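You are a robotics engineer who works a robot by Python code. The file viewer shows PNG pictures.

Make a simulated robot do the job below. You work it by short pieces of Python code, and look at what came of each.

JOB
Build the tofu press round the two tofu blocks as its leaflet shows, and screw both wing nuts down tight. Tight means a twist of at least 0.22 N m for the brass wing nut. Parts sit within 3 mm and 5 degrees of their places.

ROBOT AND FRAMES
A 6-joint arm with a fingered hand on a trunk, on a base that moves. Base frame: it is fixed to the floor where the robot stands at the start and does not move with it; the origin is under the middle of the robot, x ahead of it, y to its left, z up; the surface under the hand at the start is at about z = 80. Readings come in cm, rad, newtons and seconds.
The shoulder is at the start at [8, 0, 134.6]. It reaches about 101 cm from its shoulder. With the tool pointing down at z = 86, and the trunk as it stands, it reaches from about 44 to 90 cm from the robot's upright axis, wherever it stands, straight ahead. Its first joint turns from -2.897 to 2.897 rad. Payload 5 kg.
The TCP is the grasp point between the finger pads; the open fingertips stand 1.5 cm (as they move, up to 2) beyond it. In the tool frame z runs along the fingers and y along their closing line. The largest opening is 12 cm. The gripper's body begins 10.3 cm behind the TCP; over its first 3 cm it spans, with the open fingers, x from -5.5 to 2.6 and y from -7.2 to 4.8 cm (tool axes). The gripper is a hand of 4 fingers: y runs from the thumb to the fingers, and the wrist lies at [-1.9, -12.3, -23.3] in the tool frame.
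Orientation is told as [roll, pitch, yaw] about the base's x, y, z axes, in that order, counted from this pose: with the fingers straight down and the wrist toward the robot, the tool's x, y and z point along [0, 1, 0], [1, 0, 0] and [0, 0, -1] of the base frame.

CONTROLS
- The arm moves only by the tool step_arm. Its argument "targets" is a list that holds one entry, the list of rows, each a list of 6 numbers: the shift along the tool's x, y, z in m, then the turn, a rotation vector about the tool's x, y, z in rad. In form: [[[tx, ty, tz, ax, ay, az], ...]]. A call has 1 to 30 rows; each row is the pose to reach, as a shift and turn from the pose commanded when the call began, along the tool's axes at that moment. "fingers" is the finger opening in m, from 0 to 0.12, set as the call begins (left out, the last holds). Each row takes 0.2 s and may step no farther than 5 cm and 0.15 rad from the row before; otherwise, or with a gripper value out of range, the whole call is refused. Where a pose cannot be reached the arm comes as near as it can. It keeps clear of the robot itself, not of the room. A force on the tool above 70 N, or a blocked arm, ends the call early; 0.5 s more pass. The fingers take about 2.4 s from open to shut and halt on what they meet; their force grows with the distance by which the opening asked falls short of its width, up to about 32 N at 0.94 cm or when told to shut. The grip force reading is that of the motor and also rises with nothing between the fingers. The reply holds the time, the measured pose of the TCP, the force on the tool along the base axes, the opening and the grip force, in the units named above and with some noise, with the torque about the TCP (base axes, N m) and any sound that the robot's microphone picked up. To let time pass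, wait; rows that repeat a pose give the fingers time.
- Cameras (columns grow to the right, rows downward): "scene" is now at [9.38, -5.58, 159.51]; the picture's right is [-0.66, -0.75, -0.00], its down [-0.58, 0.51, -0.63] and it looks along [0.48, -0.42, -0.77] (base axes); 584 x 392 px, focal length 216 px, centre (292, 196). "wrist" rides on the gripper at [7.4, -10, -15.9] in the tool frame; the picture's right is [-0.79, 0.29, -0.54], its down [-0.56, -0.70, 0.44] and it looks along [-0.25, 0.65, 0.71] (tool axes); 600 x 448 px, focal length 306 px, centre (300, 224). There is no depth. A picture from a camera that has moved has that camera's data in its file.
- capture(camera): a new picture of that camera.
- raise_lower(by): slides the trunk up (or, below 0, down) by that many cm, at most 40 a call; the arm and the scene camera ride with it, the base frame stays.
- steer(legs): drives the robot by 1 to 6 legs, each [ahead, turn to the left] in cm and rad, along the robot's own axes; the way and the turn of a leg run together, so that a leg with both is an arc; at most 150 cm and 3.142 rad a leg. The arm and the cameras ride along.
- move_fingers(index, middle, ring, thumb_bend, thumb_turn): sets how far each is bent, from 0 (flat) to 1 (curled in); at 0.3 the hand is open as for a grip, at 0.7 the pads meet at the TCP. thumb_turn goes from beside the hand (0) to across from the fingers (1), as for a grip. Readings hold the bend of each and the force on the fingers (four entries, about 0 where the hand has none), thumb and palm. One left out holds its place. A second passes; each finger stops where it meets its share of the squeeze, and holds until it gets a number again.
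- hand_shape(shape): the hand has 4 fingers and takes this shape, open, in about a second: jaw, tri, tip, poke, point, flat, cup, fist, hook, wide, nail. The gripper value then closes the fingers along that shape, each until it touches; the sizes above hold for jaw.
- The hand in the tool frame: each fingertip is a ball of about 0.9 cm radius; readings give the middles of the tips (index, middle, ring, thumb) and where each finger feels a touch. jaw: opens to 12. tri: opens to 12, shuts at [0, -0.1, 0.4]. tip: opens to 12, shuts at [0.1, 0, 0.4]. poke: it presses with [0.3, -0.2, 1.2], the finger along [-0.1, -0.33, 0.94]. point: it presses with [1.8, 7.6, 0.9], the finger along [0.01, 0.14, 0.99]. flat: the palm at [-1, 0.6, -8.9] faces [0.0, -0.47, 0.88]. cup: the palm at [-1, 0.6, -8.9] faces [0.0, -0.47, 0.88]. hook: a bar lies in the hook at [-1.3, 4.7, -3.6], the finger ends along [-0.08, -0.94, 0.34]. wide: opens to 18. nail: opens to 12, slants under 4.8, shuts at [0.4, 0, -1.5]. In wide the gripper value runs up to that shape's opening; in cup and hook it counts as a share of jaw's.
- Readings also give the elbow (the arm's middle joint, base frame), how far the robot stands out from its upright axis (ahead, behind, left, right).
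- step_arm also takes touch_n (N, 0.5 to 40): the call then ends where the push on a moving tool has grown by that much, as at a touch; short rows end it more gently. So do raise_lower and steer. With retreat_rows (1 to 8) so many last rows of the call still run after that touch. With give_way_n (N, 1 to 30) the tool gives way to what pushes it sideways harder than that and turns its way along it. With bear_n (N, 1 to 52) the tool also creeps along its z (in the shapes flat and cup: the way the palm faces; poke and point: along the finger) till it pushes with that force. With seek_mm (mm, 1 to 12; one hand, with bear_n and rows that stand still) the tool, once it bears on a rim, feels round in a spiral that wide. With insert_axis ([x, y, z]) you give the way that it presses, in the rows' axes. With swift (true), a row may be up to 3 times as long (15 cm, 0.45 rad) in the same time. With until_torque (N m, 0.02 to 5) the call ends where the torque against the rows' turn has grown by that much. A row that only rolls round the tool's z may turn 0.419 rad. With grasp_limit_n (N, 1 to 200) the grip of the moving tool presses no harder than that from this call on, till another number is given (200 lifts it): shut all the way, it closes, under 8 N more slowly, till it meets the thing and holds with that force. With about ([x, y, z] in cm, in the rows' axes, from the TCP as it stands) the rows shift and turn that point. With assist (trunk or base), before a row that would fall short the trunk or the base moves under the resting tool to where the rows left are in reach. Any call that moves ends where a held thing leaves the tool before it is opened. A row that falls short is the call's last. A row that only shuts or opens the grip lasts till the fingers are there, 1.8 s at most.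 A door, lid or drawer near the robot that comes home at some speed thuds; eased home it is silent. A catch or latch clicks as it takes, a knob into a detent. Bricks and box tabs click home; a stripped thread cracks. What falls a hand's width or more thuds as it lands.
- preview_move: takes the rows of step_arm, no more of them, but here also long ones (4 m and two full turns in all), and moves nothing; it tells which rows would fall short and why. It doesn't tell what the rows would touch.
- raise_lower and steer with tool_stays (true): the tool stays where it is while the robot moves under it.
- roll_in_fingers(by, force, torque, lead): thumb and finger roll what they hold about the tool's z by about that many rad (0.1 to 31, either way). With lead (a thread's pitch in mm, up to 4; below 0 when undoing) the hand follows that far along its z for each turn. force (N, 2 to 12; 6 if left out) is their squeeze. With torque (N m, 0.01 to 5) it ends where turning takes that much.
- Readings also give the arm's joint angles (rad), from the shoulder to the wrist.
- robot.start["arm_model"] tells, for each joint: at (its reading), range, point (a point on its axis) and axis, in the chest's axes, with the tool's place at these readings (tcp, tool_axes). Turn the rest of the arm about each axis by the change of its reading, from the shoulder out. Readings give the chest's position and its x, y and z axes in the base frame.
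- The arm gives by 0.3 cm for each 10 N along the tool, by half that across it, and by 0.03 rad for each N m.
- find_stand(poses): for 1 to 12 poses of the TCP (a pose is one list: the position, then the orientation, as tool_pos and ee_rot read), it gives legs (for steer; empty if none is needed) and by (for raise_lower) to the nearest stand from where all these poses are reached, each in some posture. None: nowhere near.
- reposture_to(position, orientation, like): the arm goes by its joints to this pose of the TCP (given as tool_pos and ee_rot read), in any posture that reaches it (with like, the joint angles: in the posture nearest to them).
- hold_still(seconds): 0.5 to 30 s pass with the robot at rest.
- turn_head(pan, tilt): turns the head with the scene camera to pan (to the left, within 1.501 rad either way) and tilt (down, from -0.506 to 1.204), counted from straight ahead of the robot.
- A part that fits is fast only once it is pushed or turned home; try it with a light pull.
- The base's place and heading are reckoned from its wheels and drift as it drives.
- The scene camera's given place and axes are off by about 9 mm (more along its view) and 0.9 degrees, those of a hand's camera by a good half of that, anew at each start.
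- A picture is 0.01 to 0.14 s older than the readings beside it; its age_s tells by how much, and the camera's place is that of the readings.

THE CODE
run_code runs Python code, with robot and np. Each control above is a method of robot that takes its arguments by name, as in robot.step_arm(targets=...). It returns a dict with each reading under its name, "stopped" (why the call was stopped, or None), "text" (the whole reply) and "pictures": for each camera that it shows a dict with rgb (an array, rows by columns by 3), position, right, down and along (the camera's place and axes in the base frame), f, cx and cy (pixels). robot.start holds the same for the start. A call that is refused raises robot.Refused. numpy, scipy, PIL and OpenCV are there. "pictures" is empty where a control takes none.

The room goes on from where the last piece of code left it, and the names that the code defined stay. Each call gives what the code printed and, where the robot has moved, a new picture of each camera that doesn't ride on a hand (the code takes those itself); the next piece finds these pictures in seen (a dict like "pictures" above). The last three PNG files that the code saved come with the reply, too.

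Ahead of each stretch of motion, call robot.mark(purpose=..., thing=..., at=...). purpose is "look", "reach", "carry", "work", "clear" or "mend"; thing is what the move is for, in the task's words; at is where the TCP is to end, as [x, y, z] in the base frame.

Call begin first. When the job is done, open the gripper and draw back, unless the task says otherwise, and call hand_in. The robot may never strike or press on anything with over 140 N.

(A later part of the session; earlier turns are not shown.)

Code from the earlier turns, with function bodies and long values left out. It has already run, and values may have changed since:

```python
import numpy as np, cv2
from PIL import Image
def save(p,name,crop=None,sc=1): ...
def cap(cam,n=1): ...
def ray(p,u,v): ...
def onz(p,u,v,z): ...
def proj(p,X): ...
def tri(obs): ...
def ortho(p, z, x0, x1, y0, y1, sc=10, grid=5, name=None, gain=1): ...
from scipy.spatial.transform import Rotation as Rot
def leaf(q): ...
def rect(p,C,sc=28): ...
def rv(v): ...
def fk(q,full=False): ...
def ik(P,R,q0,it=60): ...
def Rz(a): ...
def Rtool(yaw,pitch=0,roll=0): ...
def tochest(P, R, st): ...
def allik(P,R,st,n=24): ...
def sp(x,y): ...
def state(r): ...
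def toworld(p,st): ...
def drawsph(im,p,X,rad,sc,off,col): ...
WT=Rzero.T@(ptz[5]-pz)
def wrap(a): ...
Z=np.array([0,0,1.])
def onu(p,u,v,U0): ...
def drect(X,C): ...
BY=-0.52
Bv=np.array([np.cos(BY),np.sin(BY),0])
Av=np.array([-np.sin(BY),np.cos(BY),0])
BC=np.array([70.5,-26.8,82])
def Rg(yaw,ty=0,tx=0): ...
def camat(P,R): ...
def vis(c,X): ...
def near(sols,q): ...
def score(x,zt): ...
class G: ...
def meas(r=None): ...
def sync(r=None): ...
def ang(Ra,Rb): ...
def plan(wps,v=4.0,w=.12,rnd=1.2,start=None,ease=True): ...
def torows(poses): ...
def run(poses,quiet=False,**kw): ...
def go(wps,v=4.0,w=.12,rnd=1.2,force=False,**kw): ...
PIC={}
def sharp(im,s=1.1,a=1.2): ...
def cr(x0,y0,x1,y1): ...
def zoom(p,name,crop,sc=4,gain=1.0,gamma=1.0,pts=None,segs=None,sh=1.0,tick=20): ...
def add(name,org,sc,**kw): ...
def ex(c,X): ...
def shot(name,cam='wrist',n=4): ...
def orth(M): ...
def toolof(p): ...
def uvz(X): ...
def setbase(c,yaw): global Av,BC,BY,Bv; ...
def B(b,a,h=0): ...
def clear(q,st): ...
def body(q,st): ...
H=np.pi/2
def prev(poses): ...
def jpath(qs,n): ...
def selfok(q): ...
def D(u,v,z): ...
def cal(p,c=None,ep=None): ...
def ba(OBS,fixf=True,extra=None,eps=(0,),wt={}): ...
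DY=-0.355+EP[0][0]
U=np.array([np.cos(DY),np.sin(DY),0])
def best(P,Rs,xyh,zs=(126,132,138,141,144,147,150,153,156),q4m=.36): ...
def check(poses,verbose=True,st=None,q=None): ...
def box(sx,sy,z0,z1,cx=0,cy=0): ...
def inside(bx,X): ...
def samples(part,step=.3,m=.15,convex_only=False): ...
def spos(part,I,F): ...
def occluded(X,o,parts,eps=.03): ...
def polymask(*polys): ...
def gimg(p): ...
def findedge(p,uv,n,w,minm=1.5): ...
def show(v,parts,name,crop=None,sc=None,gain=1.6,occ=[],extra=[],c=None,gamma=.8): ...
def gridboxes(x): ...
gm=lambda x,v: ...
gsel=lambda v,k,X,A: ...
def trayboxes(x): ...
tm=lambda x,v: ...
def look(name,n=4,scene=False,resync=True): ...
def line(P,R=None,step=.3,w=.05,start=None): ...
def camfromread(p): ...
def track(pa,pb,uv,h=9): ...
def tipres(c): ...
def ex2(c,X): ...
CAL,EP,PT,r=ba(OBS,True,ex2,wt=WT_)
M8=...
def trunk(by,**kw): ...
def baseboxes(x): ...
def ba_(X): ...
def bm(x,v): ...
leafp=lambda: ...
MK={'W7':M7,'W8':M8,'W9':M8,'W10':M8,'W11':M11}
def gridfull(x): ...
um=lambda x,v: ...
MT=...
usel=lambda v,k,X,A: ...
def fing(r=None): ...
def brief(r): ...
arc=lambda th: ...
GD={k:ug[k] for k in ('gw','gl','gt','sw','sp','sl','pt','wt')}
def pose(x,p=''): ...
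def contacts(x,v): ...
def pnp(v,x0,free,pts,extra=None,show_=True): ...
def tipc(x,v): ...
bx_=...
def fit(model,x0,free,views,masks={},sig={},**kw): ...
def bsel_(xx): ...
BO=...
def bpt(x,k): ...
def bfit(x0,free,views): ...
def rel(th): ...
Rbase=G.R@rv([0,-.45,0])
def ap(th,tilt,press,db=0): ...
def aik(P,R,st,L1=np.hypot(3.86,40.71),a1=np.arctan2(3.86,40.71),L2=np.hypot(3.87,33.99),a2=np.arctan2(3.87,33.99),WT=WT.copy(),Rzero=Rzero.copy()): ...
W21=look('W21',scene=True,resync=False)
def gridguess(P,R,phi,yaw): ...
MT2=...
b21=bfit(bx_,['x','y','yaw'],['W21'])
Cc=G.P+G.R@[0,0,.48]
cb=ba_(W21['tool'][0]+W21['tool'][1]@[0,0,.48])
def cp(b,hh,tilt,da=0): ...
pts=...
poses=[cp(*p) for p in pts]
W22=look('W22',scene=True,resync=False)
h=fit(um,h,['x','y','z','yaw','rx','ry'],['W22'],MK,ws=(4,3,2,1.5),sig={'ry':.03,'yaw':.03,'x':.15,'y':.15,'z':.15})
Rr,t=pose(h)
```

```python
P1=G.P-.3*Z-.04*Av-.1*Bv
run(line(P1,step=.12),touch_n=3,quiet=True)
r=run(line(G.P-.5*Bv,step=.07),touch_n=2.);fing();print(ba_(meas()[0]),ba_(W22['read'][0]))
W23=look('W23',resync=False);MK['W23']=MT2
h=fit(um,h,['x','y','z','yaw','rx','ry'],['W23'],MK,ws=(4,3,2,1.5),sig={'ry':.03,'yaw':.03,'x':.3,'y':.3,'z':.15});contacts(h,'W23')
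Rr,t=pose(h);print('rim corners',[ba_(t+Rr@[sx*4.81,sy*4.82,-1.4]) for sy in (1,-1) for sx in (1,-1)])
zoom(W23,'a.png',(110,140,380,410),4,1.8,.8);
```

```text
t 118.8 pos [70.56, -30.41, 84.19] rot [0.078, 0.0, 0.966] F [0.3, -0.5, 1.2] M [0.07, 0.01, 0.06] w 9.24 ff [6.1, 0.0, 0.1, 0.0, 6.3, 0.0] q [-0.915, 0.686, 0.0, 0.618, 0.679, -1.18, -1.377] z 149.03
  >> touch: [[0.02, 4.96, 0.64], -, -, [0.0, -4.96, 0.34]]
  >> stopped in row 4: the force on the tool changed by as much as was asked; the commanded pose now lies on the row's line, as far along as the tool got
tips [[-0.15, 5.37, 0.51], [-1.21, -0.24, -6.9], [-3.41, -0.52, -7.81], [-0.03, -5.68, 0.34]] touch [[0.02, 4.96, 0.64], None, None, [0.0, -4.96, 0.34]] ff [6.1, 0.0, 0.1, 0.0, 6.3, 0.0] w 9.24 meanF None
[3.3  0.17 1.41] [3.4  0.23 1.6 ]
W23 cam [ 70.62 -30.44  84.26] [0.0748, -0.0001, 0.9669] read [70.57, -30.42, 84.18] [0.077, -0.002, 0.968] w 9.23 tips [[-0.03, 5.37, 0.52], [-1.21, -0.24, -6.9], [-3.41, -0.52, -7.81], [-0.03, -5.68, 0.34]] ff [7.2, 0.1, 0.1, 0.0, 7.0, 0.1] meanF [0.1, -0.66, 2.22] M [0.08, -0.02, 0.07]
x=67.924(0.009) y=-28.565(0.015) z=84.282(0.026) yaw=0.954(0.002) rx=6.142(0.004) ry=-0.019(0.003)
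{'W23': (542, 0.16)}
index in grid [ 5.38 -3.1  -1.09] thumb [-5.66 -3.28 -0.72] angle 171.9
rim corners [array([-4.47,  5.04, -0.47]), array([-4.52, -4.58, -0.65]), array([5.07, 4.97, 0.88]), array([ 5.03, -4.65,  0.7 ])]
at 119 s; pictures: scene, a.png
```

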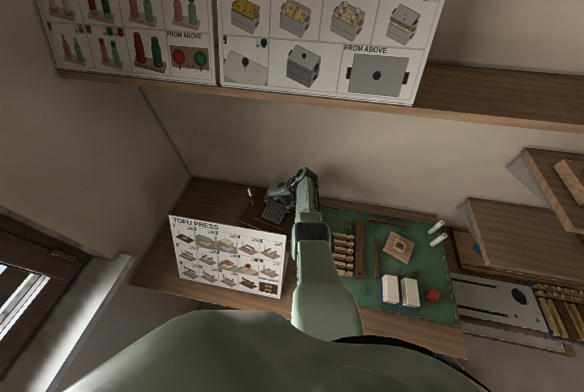

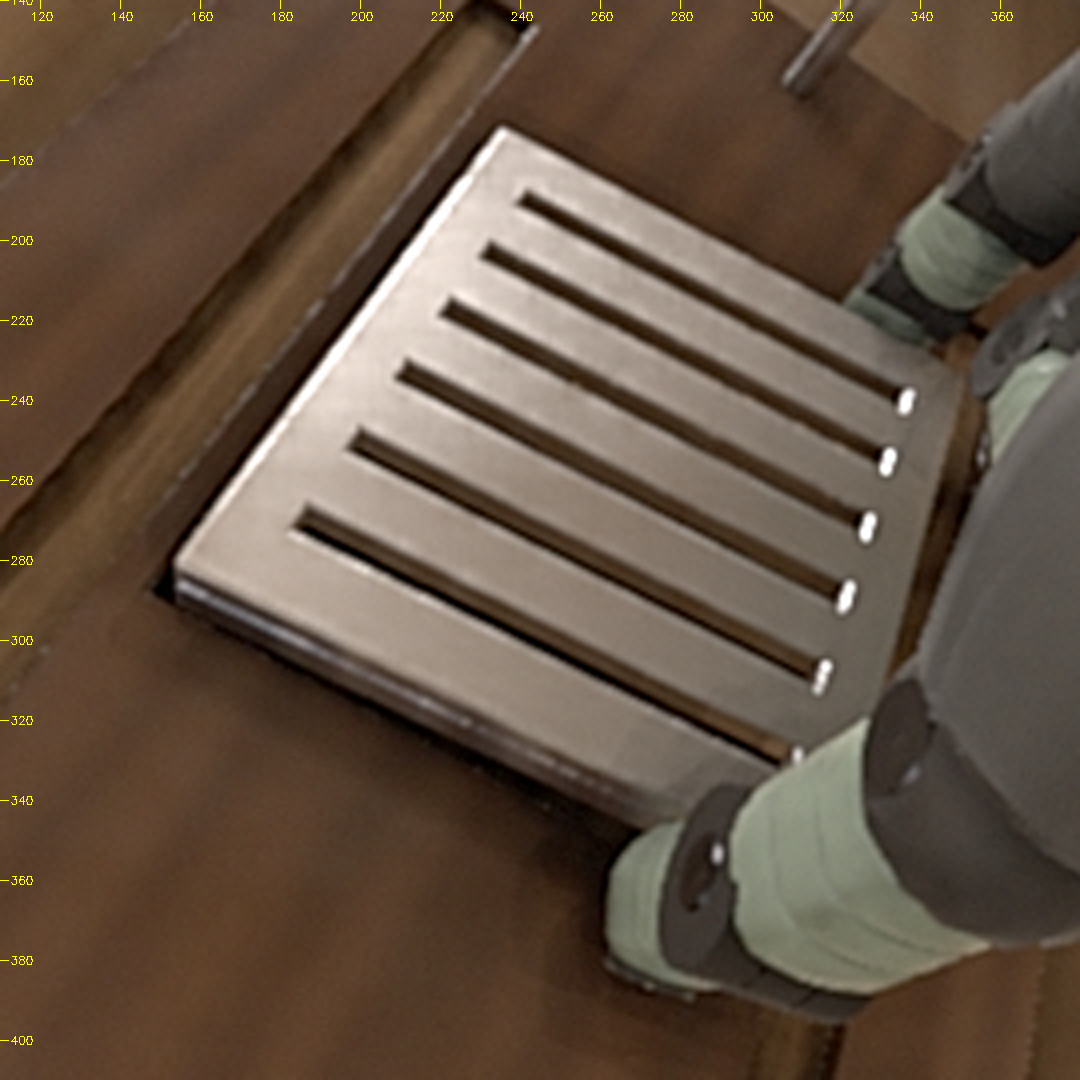

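```python
G.P,G.R=W23['tool']
run([(G.P+.2*Z-.05*Av,G.R)],quiet=True)
r=run(line(G.P-.6*Bv,step=.08),touch_n=2.5);fing();print(ba_(meas()[0]))
W24=look('W24',resync=False);MK['W24']=MT2
h=fit(um,h,['x','y','z','yaw','rx','ry'],['W24'],MK,ws=(5,3,2,1.5),sig={'ry':.03,'yaw':.03,'x':.3,'y':.3,'z':.15});contacts(h,'W24')
Rr,t=pose(h);print('rim corners',[ba_(t+Rr@[sx*4.81,sy*4.82,-1.4]) for sy in (1,-1) for sx in (1,-1)])
zoom(W24,'a.png',(110,140,380,410),4,1.8,.8);
```

```text
t 122.1 pos [70.24, -30.27, 84.28] rot [0.075, 0.0, 0.964] F [1.1, -0.3, -1.0] M [-0.01, 0.01, 0.0] w 9.32 ff [5.6, 0.0, 0.1, 0.0, 5.7, 0.0] q [-0.916, 0.658, 0.0, 0.675, 0.67, -1.203, -1.354] z 149.03
  >> touch: [[-0.06, 4.79, 0.42], -, -, [-0.11, -4.89, 0.21]]
  >> stopped in row 8: the force on the tool changed by as much as was asked; the commanded pose now lies on the row's line, as far along as the tool got
tips [[-0.16, 5.38, 0.53], [-1.21, -0.24, -6.9], [-3.41, -0.52, -7.81], [-0.11, -5.72, 0.39]] touch [[-0.06, 4.79, 0.42], None, None, [-0.11, -4.89, 0.21]] ff [5.6, 0.0, 0.1, 0.0, 5.7, 0.0] w 9.32 meanF None
[2.96 0.1  1.5 ]
W24 cam [ 70.13 -30.2   84.29] [0.0746, 0.0019, 0.9666] read [70.24, -30.26, 84.27] [0.076, 0.0, 0.966] w 9.32 tips [[-0.16, 5.38, 0.53], [-1.21, -0.24, -6.9], [-3.41, -0.52, -7.81], [-0.11, -5.72, 0.39]] ff [5.4, 0.1, 0.1, 0.0, 5.6, 0.0] meanF [1.71, -1.19, -0.42] M [0.05, 0.01, -0.02]
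x=67.612(0.009) y=-28.528(0.013) z=84.347(0.024) yaw=0.956(0.002) rx=6.123(0.004) ry=-0.016(0.003)
{'W24': (533, 0.18)}
index in grid [ 5.45 -2.95 -1.17] thumb [-5.65 -3.05 -0.85] angle 170.8
rim corners [array([-4.72,  4.88, -0.51]), array([-4.74, -4.74, -0.66]), array([4.8 , 4.83, 1.03]), array([ 4.77, -4.79,  0.88])]
at 123 s; pictures: scene, a.png
```

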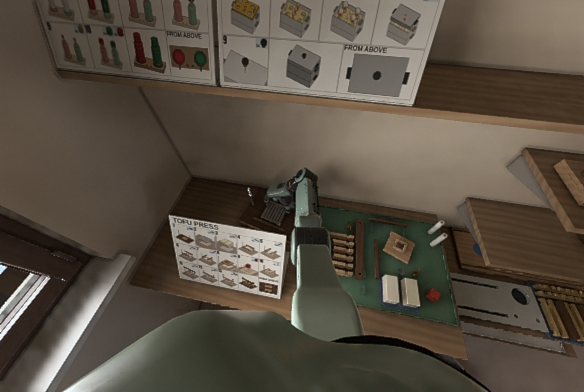

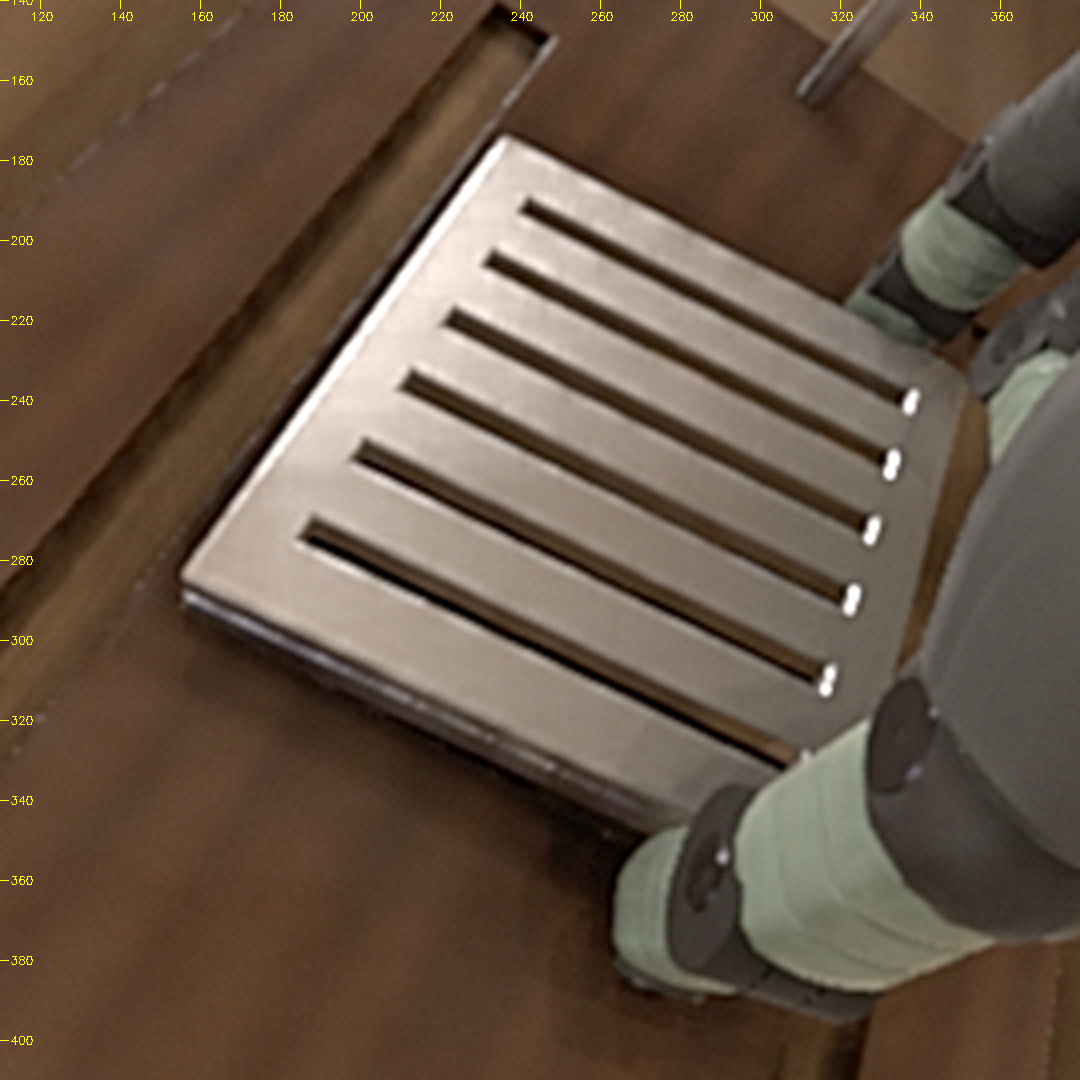

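```python
robot.mark(purpose='clear',thing='drain grid',at=[float(v) for v in G.P+3*Z])
r=run([(G.P,G.R)]*2+line(G.P+3*Z,step=1),fingers=.106);fing()
W25=look('W25');MK['W25']=MT
h2=dict(GD,x=BC[0],y=BC[1],z=BC[2]+.8,yaw=BY+H,rx=0,ry=0)
h2=fit(um,h2,['x','y','z','yaw','rx','ry'],['W25'],MK,ws=(4,3,2,1.5),sig={'ry':.05,'yaw':.03,'x':.3,'y':.3,'z':.3})
Rr,t=pose(h2);print('top corners',[ba_(t+Rr@[sx*4.81,sy*4.82,0]) for sy in (1,-1) for sx in (1,-1)])
zoom(W25,'a.png',(90,140,380,420),4,1.8,.8);
```

```text
t 124.9 pos [70.05, -30.23, 87.33] rot [0.075, 0.001, 0.965] F [-0.4, 0.5, -0.7] M [-0.02, -0.01, 0.01] w 10.49 ff [0.0, 0.0, 0.1, 0.0, 0.1, 0.0] q [-0.918, 0.614, 0.0, 0.846, 0.642, -1.302, -1.271] z 149.03
tips [[-0.01, 6.2, 0.53], [-1.24, -0.4, -5.64], [-3.35, -0.82, -6.46], [-0.03, -6.33, 0.25]] touch None ff [0.0, 0.0, 0.1, 0.0, 0.1, 0.0] w 10.49 meanF None
W25 cam [ 70.23 -30.2   87.43] [0.075, 0.0007, 0.9652] read [70.08, -30.24, 87.34] [0.075, 0.001, 0.965] w 10.49 tips [[-0.01, 6.2, 0.53], [-1.24, -0.4, -5.64], [-3.35, -0.82, -6.46], [-0.03, -6.33, 0.25]] ff [0.0, 0.0, 0.0, 0.1, 0.1, 0.0] meanF [0.14, 0.27, -0.23] M [-0.02, -0.01, 0.02]
x=67.797(0.010) y=-28.644(0.014) z=83.813(0.032) yaw=0.963(0.002) rx=0.004(0.004) ry=-0.003(0.003)
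{'W25': (613, 0.15)}
top corners [array([-4.81,  4.83,  1.07]), array([-4.79, -4.79,  1.04]), array([4.83, 4.86, 1.03]), array([ 4.85, -4.76,  1.  ])]
at 125 s; pictures: scene, a.png
```

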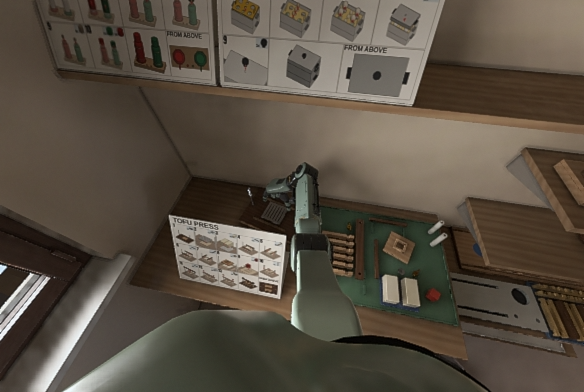

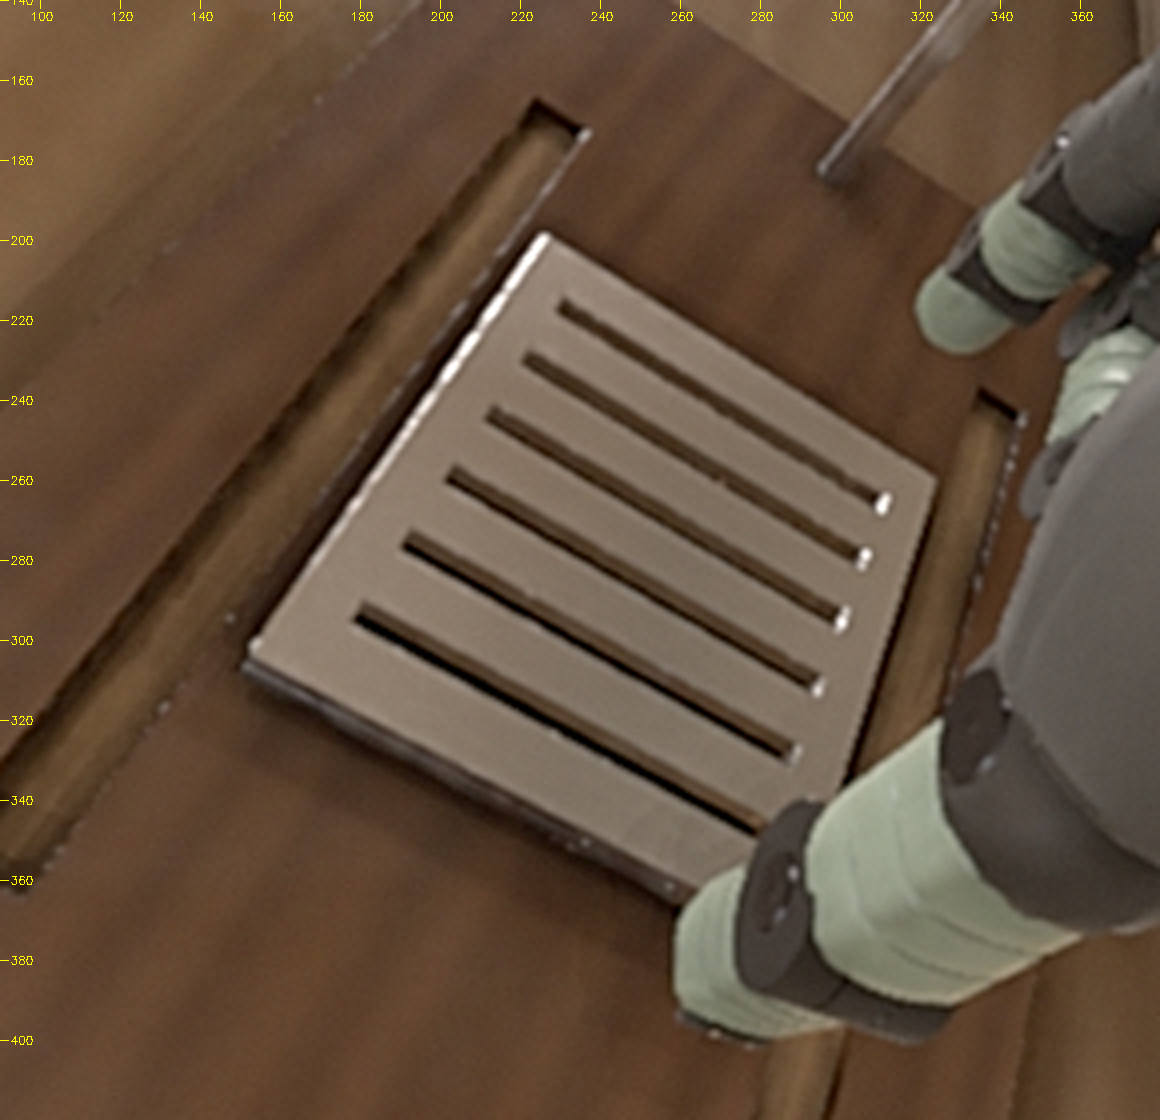

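```python
q,st=state(G.last)
for a in (2.4,-2.4):
  for nm,R in [('F tx%.2f ty%.2f'%(tx_,ty_),Rg(BY,ty_,tx_)) for tx_ in (0,.1,.2,.3,-.1) for ty_ in (0,)]+[('F tx.2 ty-.15',Rg(BY,-.15,.2)),('B ty-.2',Rg(BY+2*H,-.2)),('B ty-.3 tx.15',Rg(BY+2*H,-.3,.15)),('B tx.2',Rg(BY+2*H,0,.2))]:
    P=B(0,a,3.6);print(a,nm,ba_(P+R@WT),best(P,[R],tuple(st[:3]),zs=(141,144,147,150,153,156)))
tf=dict(L=9.3,Wd=4.4,Ht=3.9,z=85.5)
for p_,(k1,k2) in (('a',('t1a','t1b')),('b',('t2a','t2b'))):
    c=(PT[k1]+PT[k2])/2-4.65*U;tf.update({p_+'x':c[0],p_+'y':c[1],p_+'yaw':DY})
tfm=lambda x,v:[(Rz(x[p+'yaw']),np.array([x[p+'x'],x[p+'y'],x['z']]),[box(x['L'],x['Wd'],-x['Ht'],0)]) for p in 'ab']
tf=fit(tfm,tf,list(tf),['W0','W1','W5s','W6s','W25s','W13s'][:2]+['W6s','W25s','W13s'],MK,ws=(4,2,1.5),wt={'W6s':.3,'W25s':.3,'W13s':.3})
Image.fromarray(np.hstack([show('W0',tfm(tf,0),None,(190,180,330,320),5,1.),show('W1',tfm(tf,0),None,(150,210,290,350),5,1.)])).save('a.png')
```

```text
2.4 F tx0.00 ty0.00 [-12.29   0.46  26.9 ] (-0.3, 156, 0, array([-1.3 ,  0.38,  0.  ,  1.01, -0.54, -0.97,  1.  ]))
2.4 F tx0.10 ty0.00 [-9.91  0.46 28.01] (1.1, 156, 0, array([-1.27,  0.43,  0.  ,  0.97, -0.43, -1.02,  0.91]))
2.4 F tx0.20 ty0.00 [-7.42  0.46 28.88] (2.5, 156, 0, array([-1.24,  0.48,  0.  ,  0.91, -0.33, -1.07,  0.84]))
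2.4 F tx0.30 ty0.00 [-4.86  0.46 29.49] (4.0, 156, 0, array([-1.21,  0.55,  0.  ,  0.81, -0.25, -1.1 ,  0.78]))
2.4 F tx-0.10 ty0.00 [-14.56   0.46  25.55] (-2.0, 156, 0, array([-1.33,  0.34,  0.  ,  1.03, -0.67, -0.92,  1.11]))
2.4 F tx.2 ty-.15 [-7.42  4.26 28.88] (3.9, 156, 0, array([-1.29,  0.59,  0.  ,  0.72, -0.46, -1.12,  0.9 ]))
2.4 B ty-.2 [12.29 -0.33 26.82] (-99, None, None, None)
2.4 B ty-.3 tx.15 [ 8.67 -3.1  27.93] (1.7, 141, 0, array([-1.03,  0.81,  0.  ,  0.72,  0.5 , -1.83, -2.64]))
2.4 B tx.2 [ 7.42  4.34 28.88] (-99, None, None, None)
-2.4 F tx0.00 ty0.00 [-12.29  -4.34  26.9 ] (-1.1, 156, 0, array([-1.23,  0.28,  0.  ,  1.16, -0.49, -0.98,  0.9 ]))
-2.4 F tx0.10 ty0.00 [-9.91 -4.34 28.01] (0.2, 156, 0, array([-1.2 ,  0.33,  0.  ,  1.13, -0.39, -1.05,  0.81]))
-2.4 F tx0.20 ty0.00 [-7.42 -4.34 28.88] (1.4, 156, 0, array([-1.17,  0.38,  0.  ,  1.07, -0.3 , -1.11,  0.74]))
-2.4 F tx0.30 ty0.00 [-4.86 -4.34 29.49] (2.6, 156, 0, array([-1.14,  0.44,  0.  ,  0.99, -0.22, -1.16,  0.68]))
-2.4 F tx-0.10 ty0.00 [-14.56  -4.34  25.55] (-2.6, 156, 0, array([-1.26,  0.24,  0.  ,  1.18, -0.62, -0.92,  1.  ]))
-2.4 F tx.2 ty-.15 [-7.42 -0.54 28.88] (2.2, 156, 0, array([-1.22,  0.46,  0.  ,  0.94, -0.43, -1.17,  0.8 ]))
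-2.4 B ty-.2 [12.29 -5.13 26.82] (-99, None, None, None)
-2.4 B ty-.3 tx.15 [ 8.67 -7.9  27.93] (2.8, 147, 0, array([-0.97,  0.76,  0.  ,  0.64,  0.47, -1.74, -2.76]))
-2.4 B tx.2 [ 7.42 -0.46 28.88] (2.3, 141, 0, array([-1.08,  0.82,  0.  ,  0.74,  0.25, -1.93, -2.53]))
Traceback (most recent call last):
  File "code68", line 10, in <module>
    tf=fit(tfm,tf,list(tf),['W0','W1','W5s','W6s','W25s','W13s'][:2]+['W6s','W25s','W13s'],MK,ws=(4,2,1.5),wt={'W6s':.3,'W25s':.3,'W13s':.3})
  File "code54", line 5, in fit
    return _fit0(model,x0,free,views,masks,sig=s,**kw)
  File "code29", line 57, in fit
    cam=cal(PIC[v],c);parts=model(x,v)
            ~~~^^^
KeyError: 'W25s'
at 125 s; pictures: none, as the robot has not moved
```

```python
for a in (2.4,-2.4):
  for tx_ in (0,.06,.12):
    print(a,tx_,[(ty_,)+best(B(0,a,3.6),[Rg(BY,ty_,tx_)],tuple(st[:3]),zs=(147,150,153,156),q4m=.45)[:2] for ty_ in (0,-.15,-.3,-.4,-.5)])
tf=fit(tfm,tf,list(tf),['W0','W1','W6s','W13s','W21s'],MK,ws=(4,2,1.5),wt={'W6s':.3,'W21s':.3,'W13s':.3})
Image.fromarray(np.hstack([show('W0',tfm(tf,0),None,(190,180,330,320),5,1.),show('W1',tfm(tf,0),None,(150,210,290,350),5,1.)])).save('a.png')
```

```text
2.4 0 [(0, -0.3, 156), (-0.15, 0.4, 156), (-0.3, 1.4, 156), (-0.4, 0.6, 153), (-0.5, -0.4, 150)]
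2.4 0.06 [(0, 0.5, 156), (-0.15, 1.4, 156), (-0.3, 2.7, 156), (-0.4, 1.9, 153), (-0.5, 1.1, 150)]
2.4 0.12 [(0, 1.4, 156), (-0.15, 2.4, 156), (-0.3, 4.1, 156), (-0.4, 3.4, 153), (-0.5, 0.2, 147)]
-2.4 0 [(0, -1.1, 156), (-0.15, -0.5, 156), (-0.3, -0.2, 156), (-0.4, 0.1, 156), (-0.5, 0.7, 156)]
-2.4 0.06 [(0, -0.2, 156), (-0.15, 0.3, 156), (-0.3, 0.8, 156), (-0.4, 1.3, 156), (-0.5, 0.2, 153)]
-2.4 0.12 [(0, 0.4, 156), (-0.15, 1.2, 156), (-0.3, 1.8, 156), (-0.4, 2.5, 156), (-0.5, 1.5, 153)]
L=9.379(0.026) Wd=4.490(0.013) Ht=3.573(0.040) z=85.217(0.044) ax=25.840(0.030) ay=-67.778(0.012) ayaw=-0.371(0.002) bx=23.324(0.027) by=-74.555(0.016) byaw=-0.376(0.002)
{'W0': (320, 0.18), 'W1': (336, 0.27), 'W6s': (336, 0.29), 'W13s': (336, 0.31), 'W21s': (335, 0.26)}
at 125 s; pictures: a.png
```

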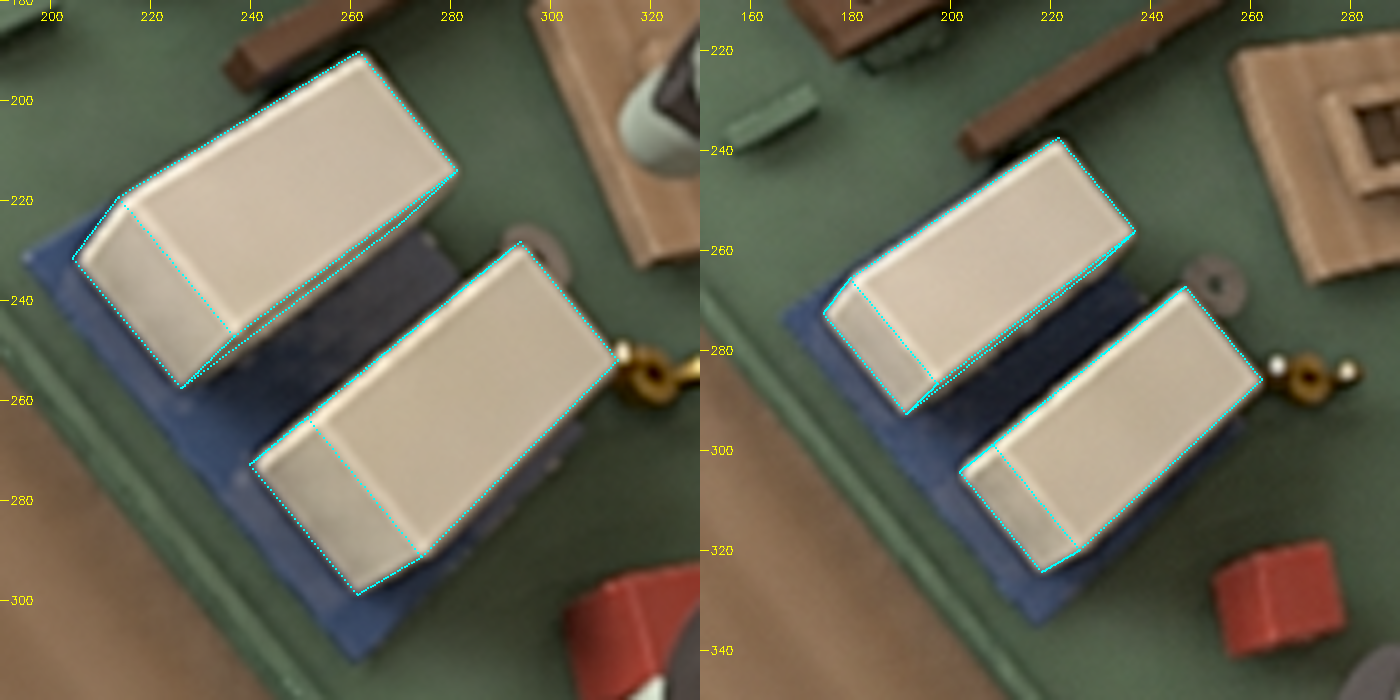

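```python
def mark(p,t,at): robot.mark(purpose=p,thing=t,at=[round(float(v),1) for v in at])
cb_=np.array([tf['bx'],tf['by'],85.2]);Rt=Rg(tf['byaw']+H)
mark('reach','first tofu block',cb_-[0,0,1])
G.last=robot.hand_shape(shape='tri')
wps=[(B(1.5,0,17.5),Rg(BY+H)),(D(62,-22,101),Rg(1.1)),(cb_+[2,2,11],Rt),(cb_+[0,0,6.5],Rt)]
poses=plan(wps,v=4.5);assert check(poses);print(prev(poses)['text'][:60])
print(np.array([((PT['rodR']-P)@R) for P,R in poses[:12]]).T)
run(poses,fingers=.053)
T1=look('T1',scene=True)
show('T1',tfm(tf,0),'a.png',(100,100,480,448),3,1.);zoom(PIC['T1s'],'b.png',(340,200,500,340),7,1.4,.8);
```

```text
no IK at row 9 [ 48.86 -44.4  100.69]
no IK at row 10 [ 46.   -47.57 100.26]
no IK at row 11 [ 43.27 -50.88  99.72]
no IK at row 12 [ 40.54 -54.18  99.19]
no IK at row 13 [ 37.74 -57.55  98.64]
no IK at row 14 [ 35.01 -60.85  98.1 ]
no IK at row 15 [ 32.27 -64.16  97.57]
no IK at row 16 [ 29.54 -67.46  97.03]
no IK at row 17 [ 26.92 -70.59  96.17]
no IK at row 18 [ 24.76 -73.05  94.26]
no IK at row 19 [ 23.65 -74.23  92.44]
no IK at row 20 [ 23.32 -74.56  91.7 ]
rows 21 max dq 0.18 clear leaflet/wall [4. 6.] min q4 0.89 |q6| 1.33-1.99 qend [-0.61  0.28  0.    1.79  0.72 -1.99 -1.27]
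Traceback (most recent call last):
  File "code70", line 7, in <module>
    poses=plan(wps,v=4.5);assert check(poses);print(prev(poses)['text'][:60])
                                 ~~~~~^^^^^^^
AssertionError
at 126 s; pictures: scene
```

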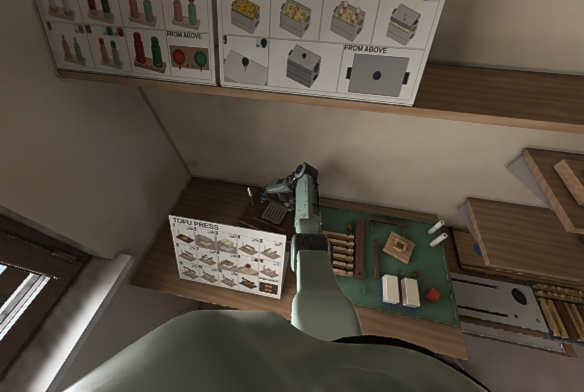

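```python
trunk(6.8)
TX,TY=.08,-.38
Rt=Rg(tf['byaw'],TY,TX)
wps=[(B(2,-1,17.5),Rg(BY+H-.1)),(D(66,-26,101),Rg(.3,-.1)),(cb_+[3,3,12],Rt),(cb_+[0,0,6.],Rt)]
poses=plan(wps,v=4.5);assert check(poses);print(prev(poses)['text'][:60])
print(np.array([((PT['rodR']-P)@R) for P,R in poses[:12]]).T)
assert check([(cb_-[0,0,1.5],Rt)],q=near(aik(*poses[-1],state(G.last)[1]),np.array([0,0,0,1.5,0,-1,0])))
run(poses,fingers=.108)
T1=look('T1',scene=True)
show('T1',tfm(tf,0),'a.png',(100,100,520,448),3,1.);zoom(PIC['T1s'],'b.png',(320,200,500,340),7,1.4,.8);
```

```text
trunk [3.99, -22.89, 155.92] [70.17, -30.16, 94.13] None
rows 19 max dq 0.22 clear leaflet/wall [9.2 6.4] min q4 0.92 |q6| 1.06-1.46 qend [ 0.19 -0.07  0.    1.74  0.29 -1.06 -1.12]
every row is in reach
fingertips at the last pose, as now be
[[  2.65   1.62   0.43  -0.08   0.3    1.57   3.67   6.46   9.71  13.23  17.23  21.57]
 [-11.84 -11.17  -8.83  -5.03  -0.65   3.57   7.49  11.06  14.27  17.    19.2   20.73]
 [ -1.29   0.93   3.13   3.9    4.     4.02   3.95   3.55   2.53   0.88  -1.21  -3.66]]
rows 1 max dq 0.25 clear leaflet/wall [28.8 33.1] min q4 1.49 |q6| 0.84-0.84 qend [ 0.19 -0.05  0.    1.49  0.34 -0.84 -1.2 ]
t 132.0 pos [22.95, -74.51, 91.01] rot [-0.373, 0.077, -0.405] F [0.5, 0.5, 0.0] M [0.03, -0.02, 0.01] w 10.85 ff [0.0, 0.1, 0.1, 0.1, 0.0, 0.0] q [0.199, -0.072, 0.0, 1.735, 0.297, -1.065, -1.122] z 155.92
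T1 cam [ 23.06 -74.5   91.11] [-0.375, 0.0805, -0.4056] read [22.95, -74.5, 91.0] [-0.375, 0.077, -0.404] w 10.85 tips [[1.03, 6.32, 0.48], [-1.07, 6.27, 0.5], [-3.35, -0.82, -6.46], [-0.02, -6.37, 0.21]] ff [0.0, 0.1, 0.0, 0.1, 0.1, 0.0] meanF [-0.14, -0.16, -0.01] M [0.03, 0.02, 0.0]
at 132 s; pictures: scene, a.png, b.png
```

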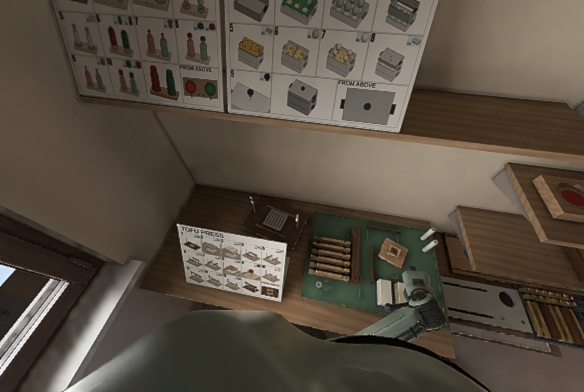

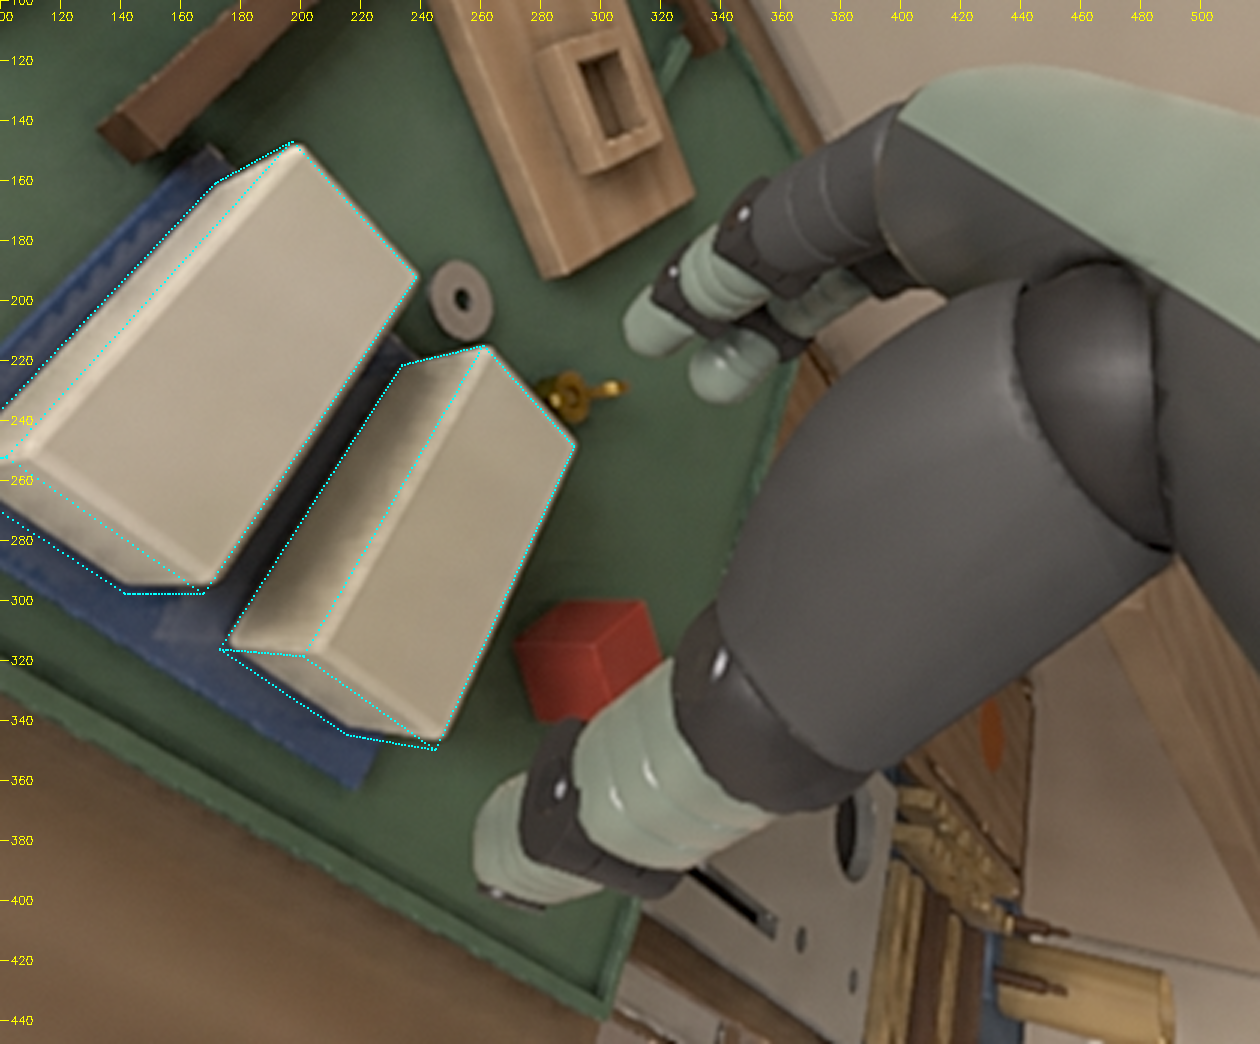

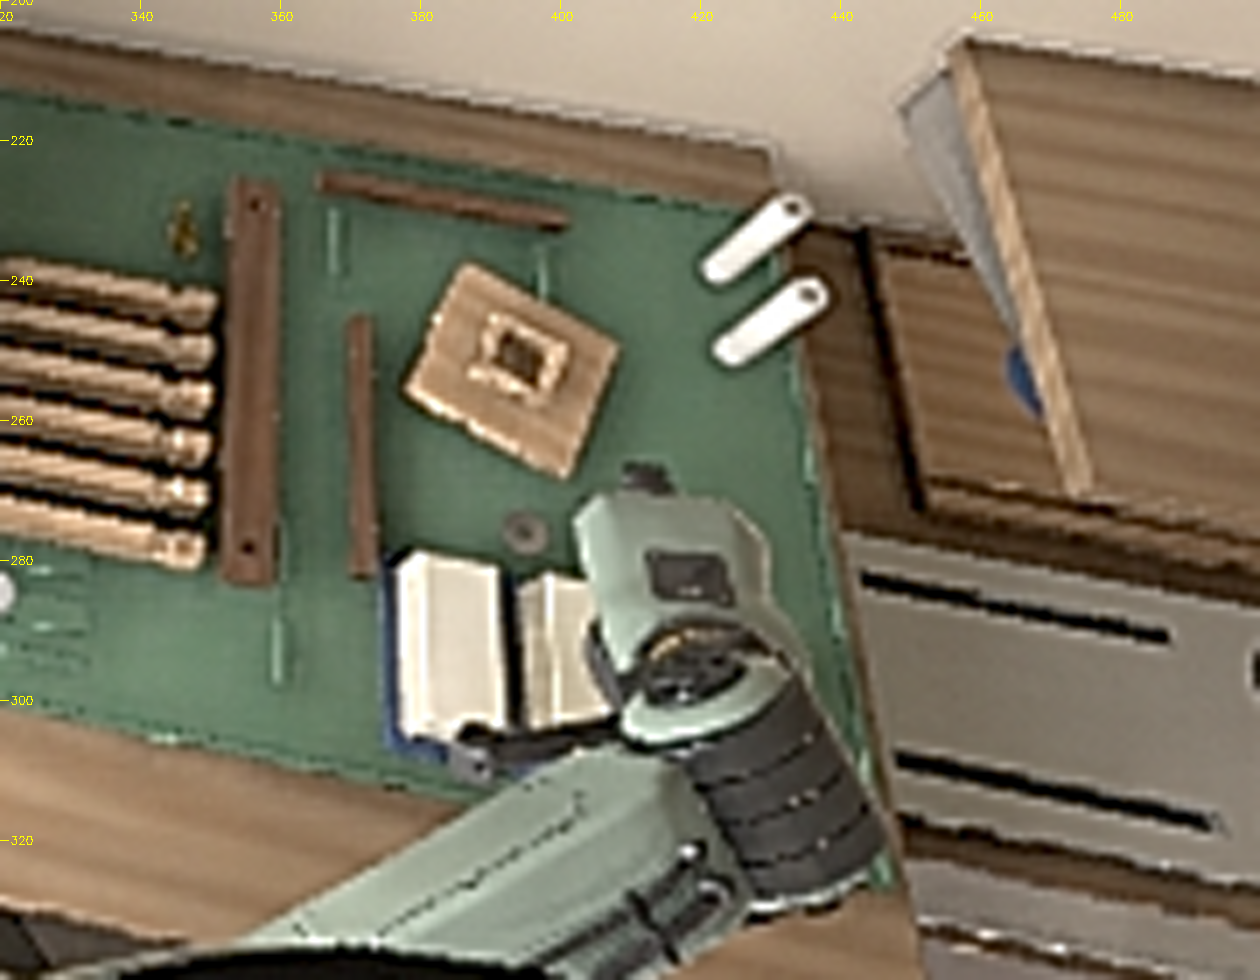

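```python
MK['T1']=M8
tf=fit(tfm,tf,list(tf),['T1','W0','W1'],MK,ws=(4,2,1.5),wt={'W0':.5,'W1':.3})
tf1=fit(tfm,tf,['ax','ay','bx','by','ayaw','byaw'],['T1'],MK,ws=(3,2,1.5))
Rt=Rg(tf1['byaw'],TY,TX);cen=np.array([tf1['bx'],tf1['by'],tf1['z']-tf1['Ht']/2])
Pg=cen-Rt@[0,0,.45];print(Pg,[(Pg+Rt@t)[2] for t in T1['tips']],'rel u',[(Pg+Rt@t-cen)@U for t in T1['tips']])
print('nut2',uvz(PT['nut2']),'wing',uvz(onz(cal(T1),306,229,83.)),'middle tip',uvz(Pg+Rt@T1['tips'][1]))
run(plan([(Pg,Rt)],v=1.8),touch_n=4)
T2=look('T2');MK['T2']=M8
show('T2',tfm(tf1,0),'a.png',(130,120,450,420),3.6,1.);
```

```text
L=9.265(0.020) Wd=4.441(0.010) Ht=3.613(0.024) z=85.275(0.023) ax=25.930(0.012) ay=-67.857(0.011) ayaw=-0.375(0.001) bx=23.446(0.013) by=-74.604(0.017) byaw=-0.374(0.003)
{'T1': (328, 0.23), 'W0': (320, 0.28), 'W1': (328, 0.51)}
ax=25.933(0.006) ay=-67.861(0.005) bx=23.451(0.008) by=-74.605(0.008) ayaw=-0.375(0.002) byaw=-0.374(0.003)
{'T1': (327, 0.23)}
[ 23.54 -74.46  83.89] [np.float64(82.5900172351453), np.float64(83.35414702855364), np.float64(91.1688562789395), np.float64(84.17119626865684)] rel u [np.float64(6.298917482896344), np.float64(6.243502582675187), np.float64(-0.2662475430138504), np.float64(-6.329907768754843)]
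nut2 [ 57.44 -64.9   81.89] wing [ 58.59 -65.86  83.  ] middle tip [ 55.21 -62.19  83.35]
t 136.0 pos [23.48, -74.62, 83.8] rot [-0.381, 0.069, -0.405] F [-0.6, 0.7, 0.2] M [-0.02, 0.01, -0.03] w 10.85 ff [0.0, 0.0, 0.0, 0.0, 0.0, 0.1] q [0.188, -0.051, 0.0, 1.496, 0.342, -0.841, -1.197] z 155.92
T2 cam [ 23.58 -74.58  83.7 ] [-0.3805, 0.0706, -0.4059] read [23.48, -74.62, 83.81] [-0.381, 0.069, -0.405] w 10.85 tips [[1.03, 6.32, 0.48], [-1.07, 6.27, 0.5], [-3.35, -0.82, -6.46], [-0.02, -6.37, 0.21]] ff [0.0, 0.0, 0.1, 0.0, 0.0, 0.0] meanF [0.17, 0.2, -0.23] M [0.02, -0.02, 0.04]
at 137 s; pictures: scene, a.png
```

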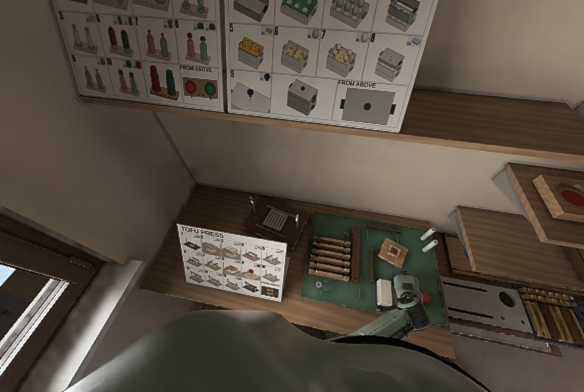

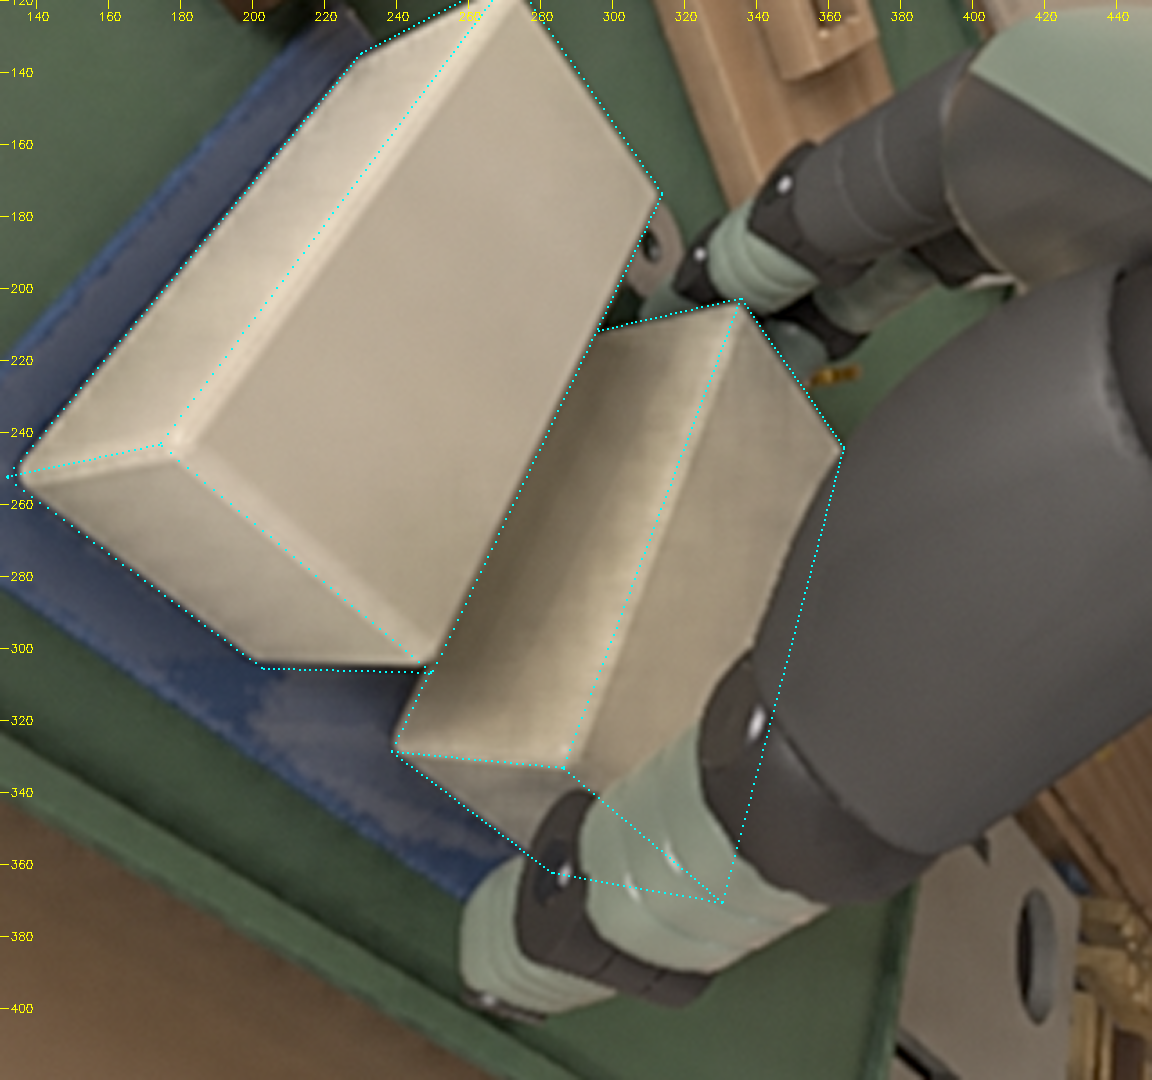

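```python
P1=G.P+[0,0,.25]
r=run([(P1,G.R)]*5,fingers=.08,grasp_limit_n=7);fing()
mark('carry','first tofu block',B(0,-2.4,3.3))
r=run([(P1+[0,0,h],G.R) for h in (.15,.4,.8,1.3,1.8)]);fing()
T3=look('T3');MK['T3']=MT2|M8
t1m=lambda x,v:[(*pose(x),[box(tf['L'],tf['Wd'],-tf['Ht']/2,tf['Ht']/2)])]
def intool(x,v):
    P,R=PIC[v]['tool'];Rr,t=pose(x);return R.T@Rr,R.T@(t-P)
def topose(Rr,t,**kw):
    e=Rot.from_matrix(Rr).as_euler('ZXY');return dict(kw,yaw=e[0],rx=e[1],ry=e[2],x=t[0],y=t[1],z=t[2])
def carried(it,v):
    P,R=PIC[v]['tool'];return topose(R@it[0],P+R@it[1])
S6=['x','y','z','yaw','rx','ry']
x=topose(Rz(tf1['byaw']),cen+[0,0,1.8]);x=fit(t1m,x,S6,['T3'],MK,ws=(4,2,1.5),sig={'x':.2,'y':.2,'z':.2,'rx':.03,'ry':.03});IT=intool(x,'T3');print(IT[1])
show('T3',t1m(x,0),'a.png',(180,160,420,420),4,1.);
```

```text
t 138.0 pos [23.49, -74.48, 84.05] rot [-0.38, 0.067, -0.405] F [0.1, -0.4, -0.3] M [0.0, -0.07, 0.01] w 9.04 ff [2.9, 2.7, 0.1, 0.1, 5.6, 0.0] q [0.187, -0.052, 0.0, 1.503, 0.34, -0.848, -1.194] z 155.92
  >> mean force: [-0.01, -0.08, 0.25]
  >> touch: [[1.06, 4.83, 0.57], [-1.17, 4.8, 0.51], -, [0.0, -4.61, 0.12]]
tips [[1.13, 5.52, 0.45], [-1.1, 5.57, 0.52], [-3.31, -0.74, -7.24], [0.01, -5.45, 0.3]] touch [[1.06, 4.83, 0.57], [-1.17, 4.8, 0.51], None, [0.0, -4.61, 0.12]] ff [2.9, 2.7, 0.1, 0.1, 5.6, 0.0] w 9.04 meanF [-0.01, -0.08, 0.25]
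t 139.5 pos [23.66, -74.62, 85.82] rot [-0.38, 0.069, -0.406] F [-0.3, -0.1, -1.1] M [0.06, -0.01, 0.03] w 9.24 ff [2.9, 2.8, 0.0, 0.1, 5.6, 0.1] q [0.185, -0.061, 0.0, 1.569, 0.323, -0.902, -1.166] z 155.92
  >> touch: [[1.03, 4.81, 0.59], [-1.1, 4.8, 0.49], -, [0.01, -4.6, 0.14]]
tips [[1.13, 5.52, 0.45], [-1.1, 5.57, 0.52], [-3.35, -0.5, -7.83], [0.02, -5.42, 0.46]] touch [[1.03, 4.81, 0.59], [-1.1, 4.8, 0.49], None, [0.01, -4.6, 0.14]] ff [2.9, 2.8, 0.0, 0.1, 5.6, 0.1] w 9.24 meanF None
T3 cam [ 23.57 -74.67  85.8 ] [-0.3789, 0.0724, -0.4062] read [23.67, -74.6, 85.82] [-0.38, 0.069, -0.406] w 9.24 tips [[1.13, 5.52, 0.45], [-1.1, 5.57, 0.52], [-3.35, -0.5, -7.83], [0.02, -5.42, 0.46]] ff [2.9, 2.8, 0.0, 0.0, 5.7, 0.1] meanF [0.09, 0.42, -1.89] M [0.01, -0.01, -0.01]
x=23.490(0.014) y=-75.097(0.070) z=84.710(0.087) yaw=-0.366(0.005) rx=0.076(0.008) ry=-0.005(0.005)
{'T3': (75, 0.12)}
[0.01 0.17 1.16]
at 140 s; pictures: scene, a.png
```

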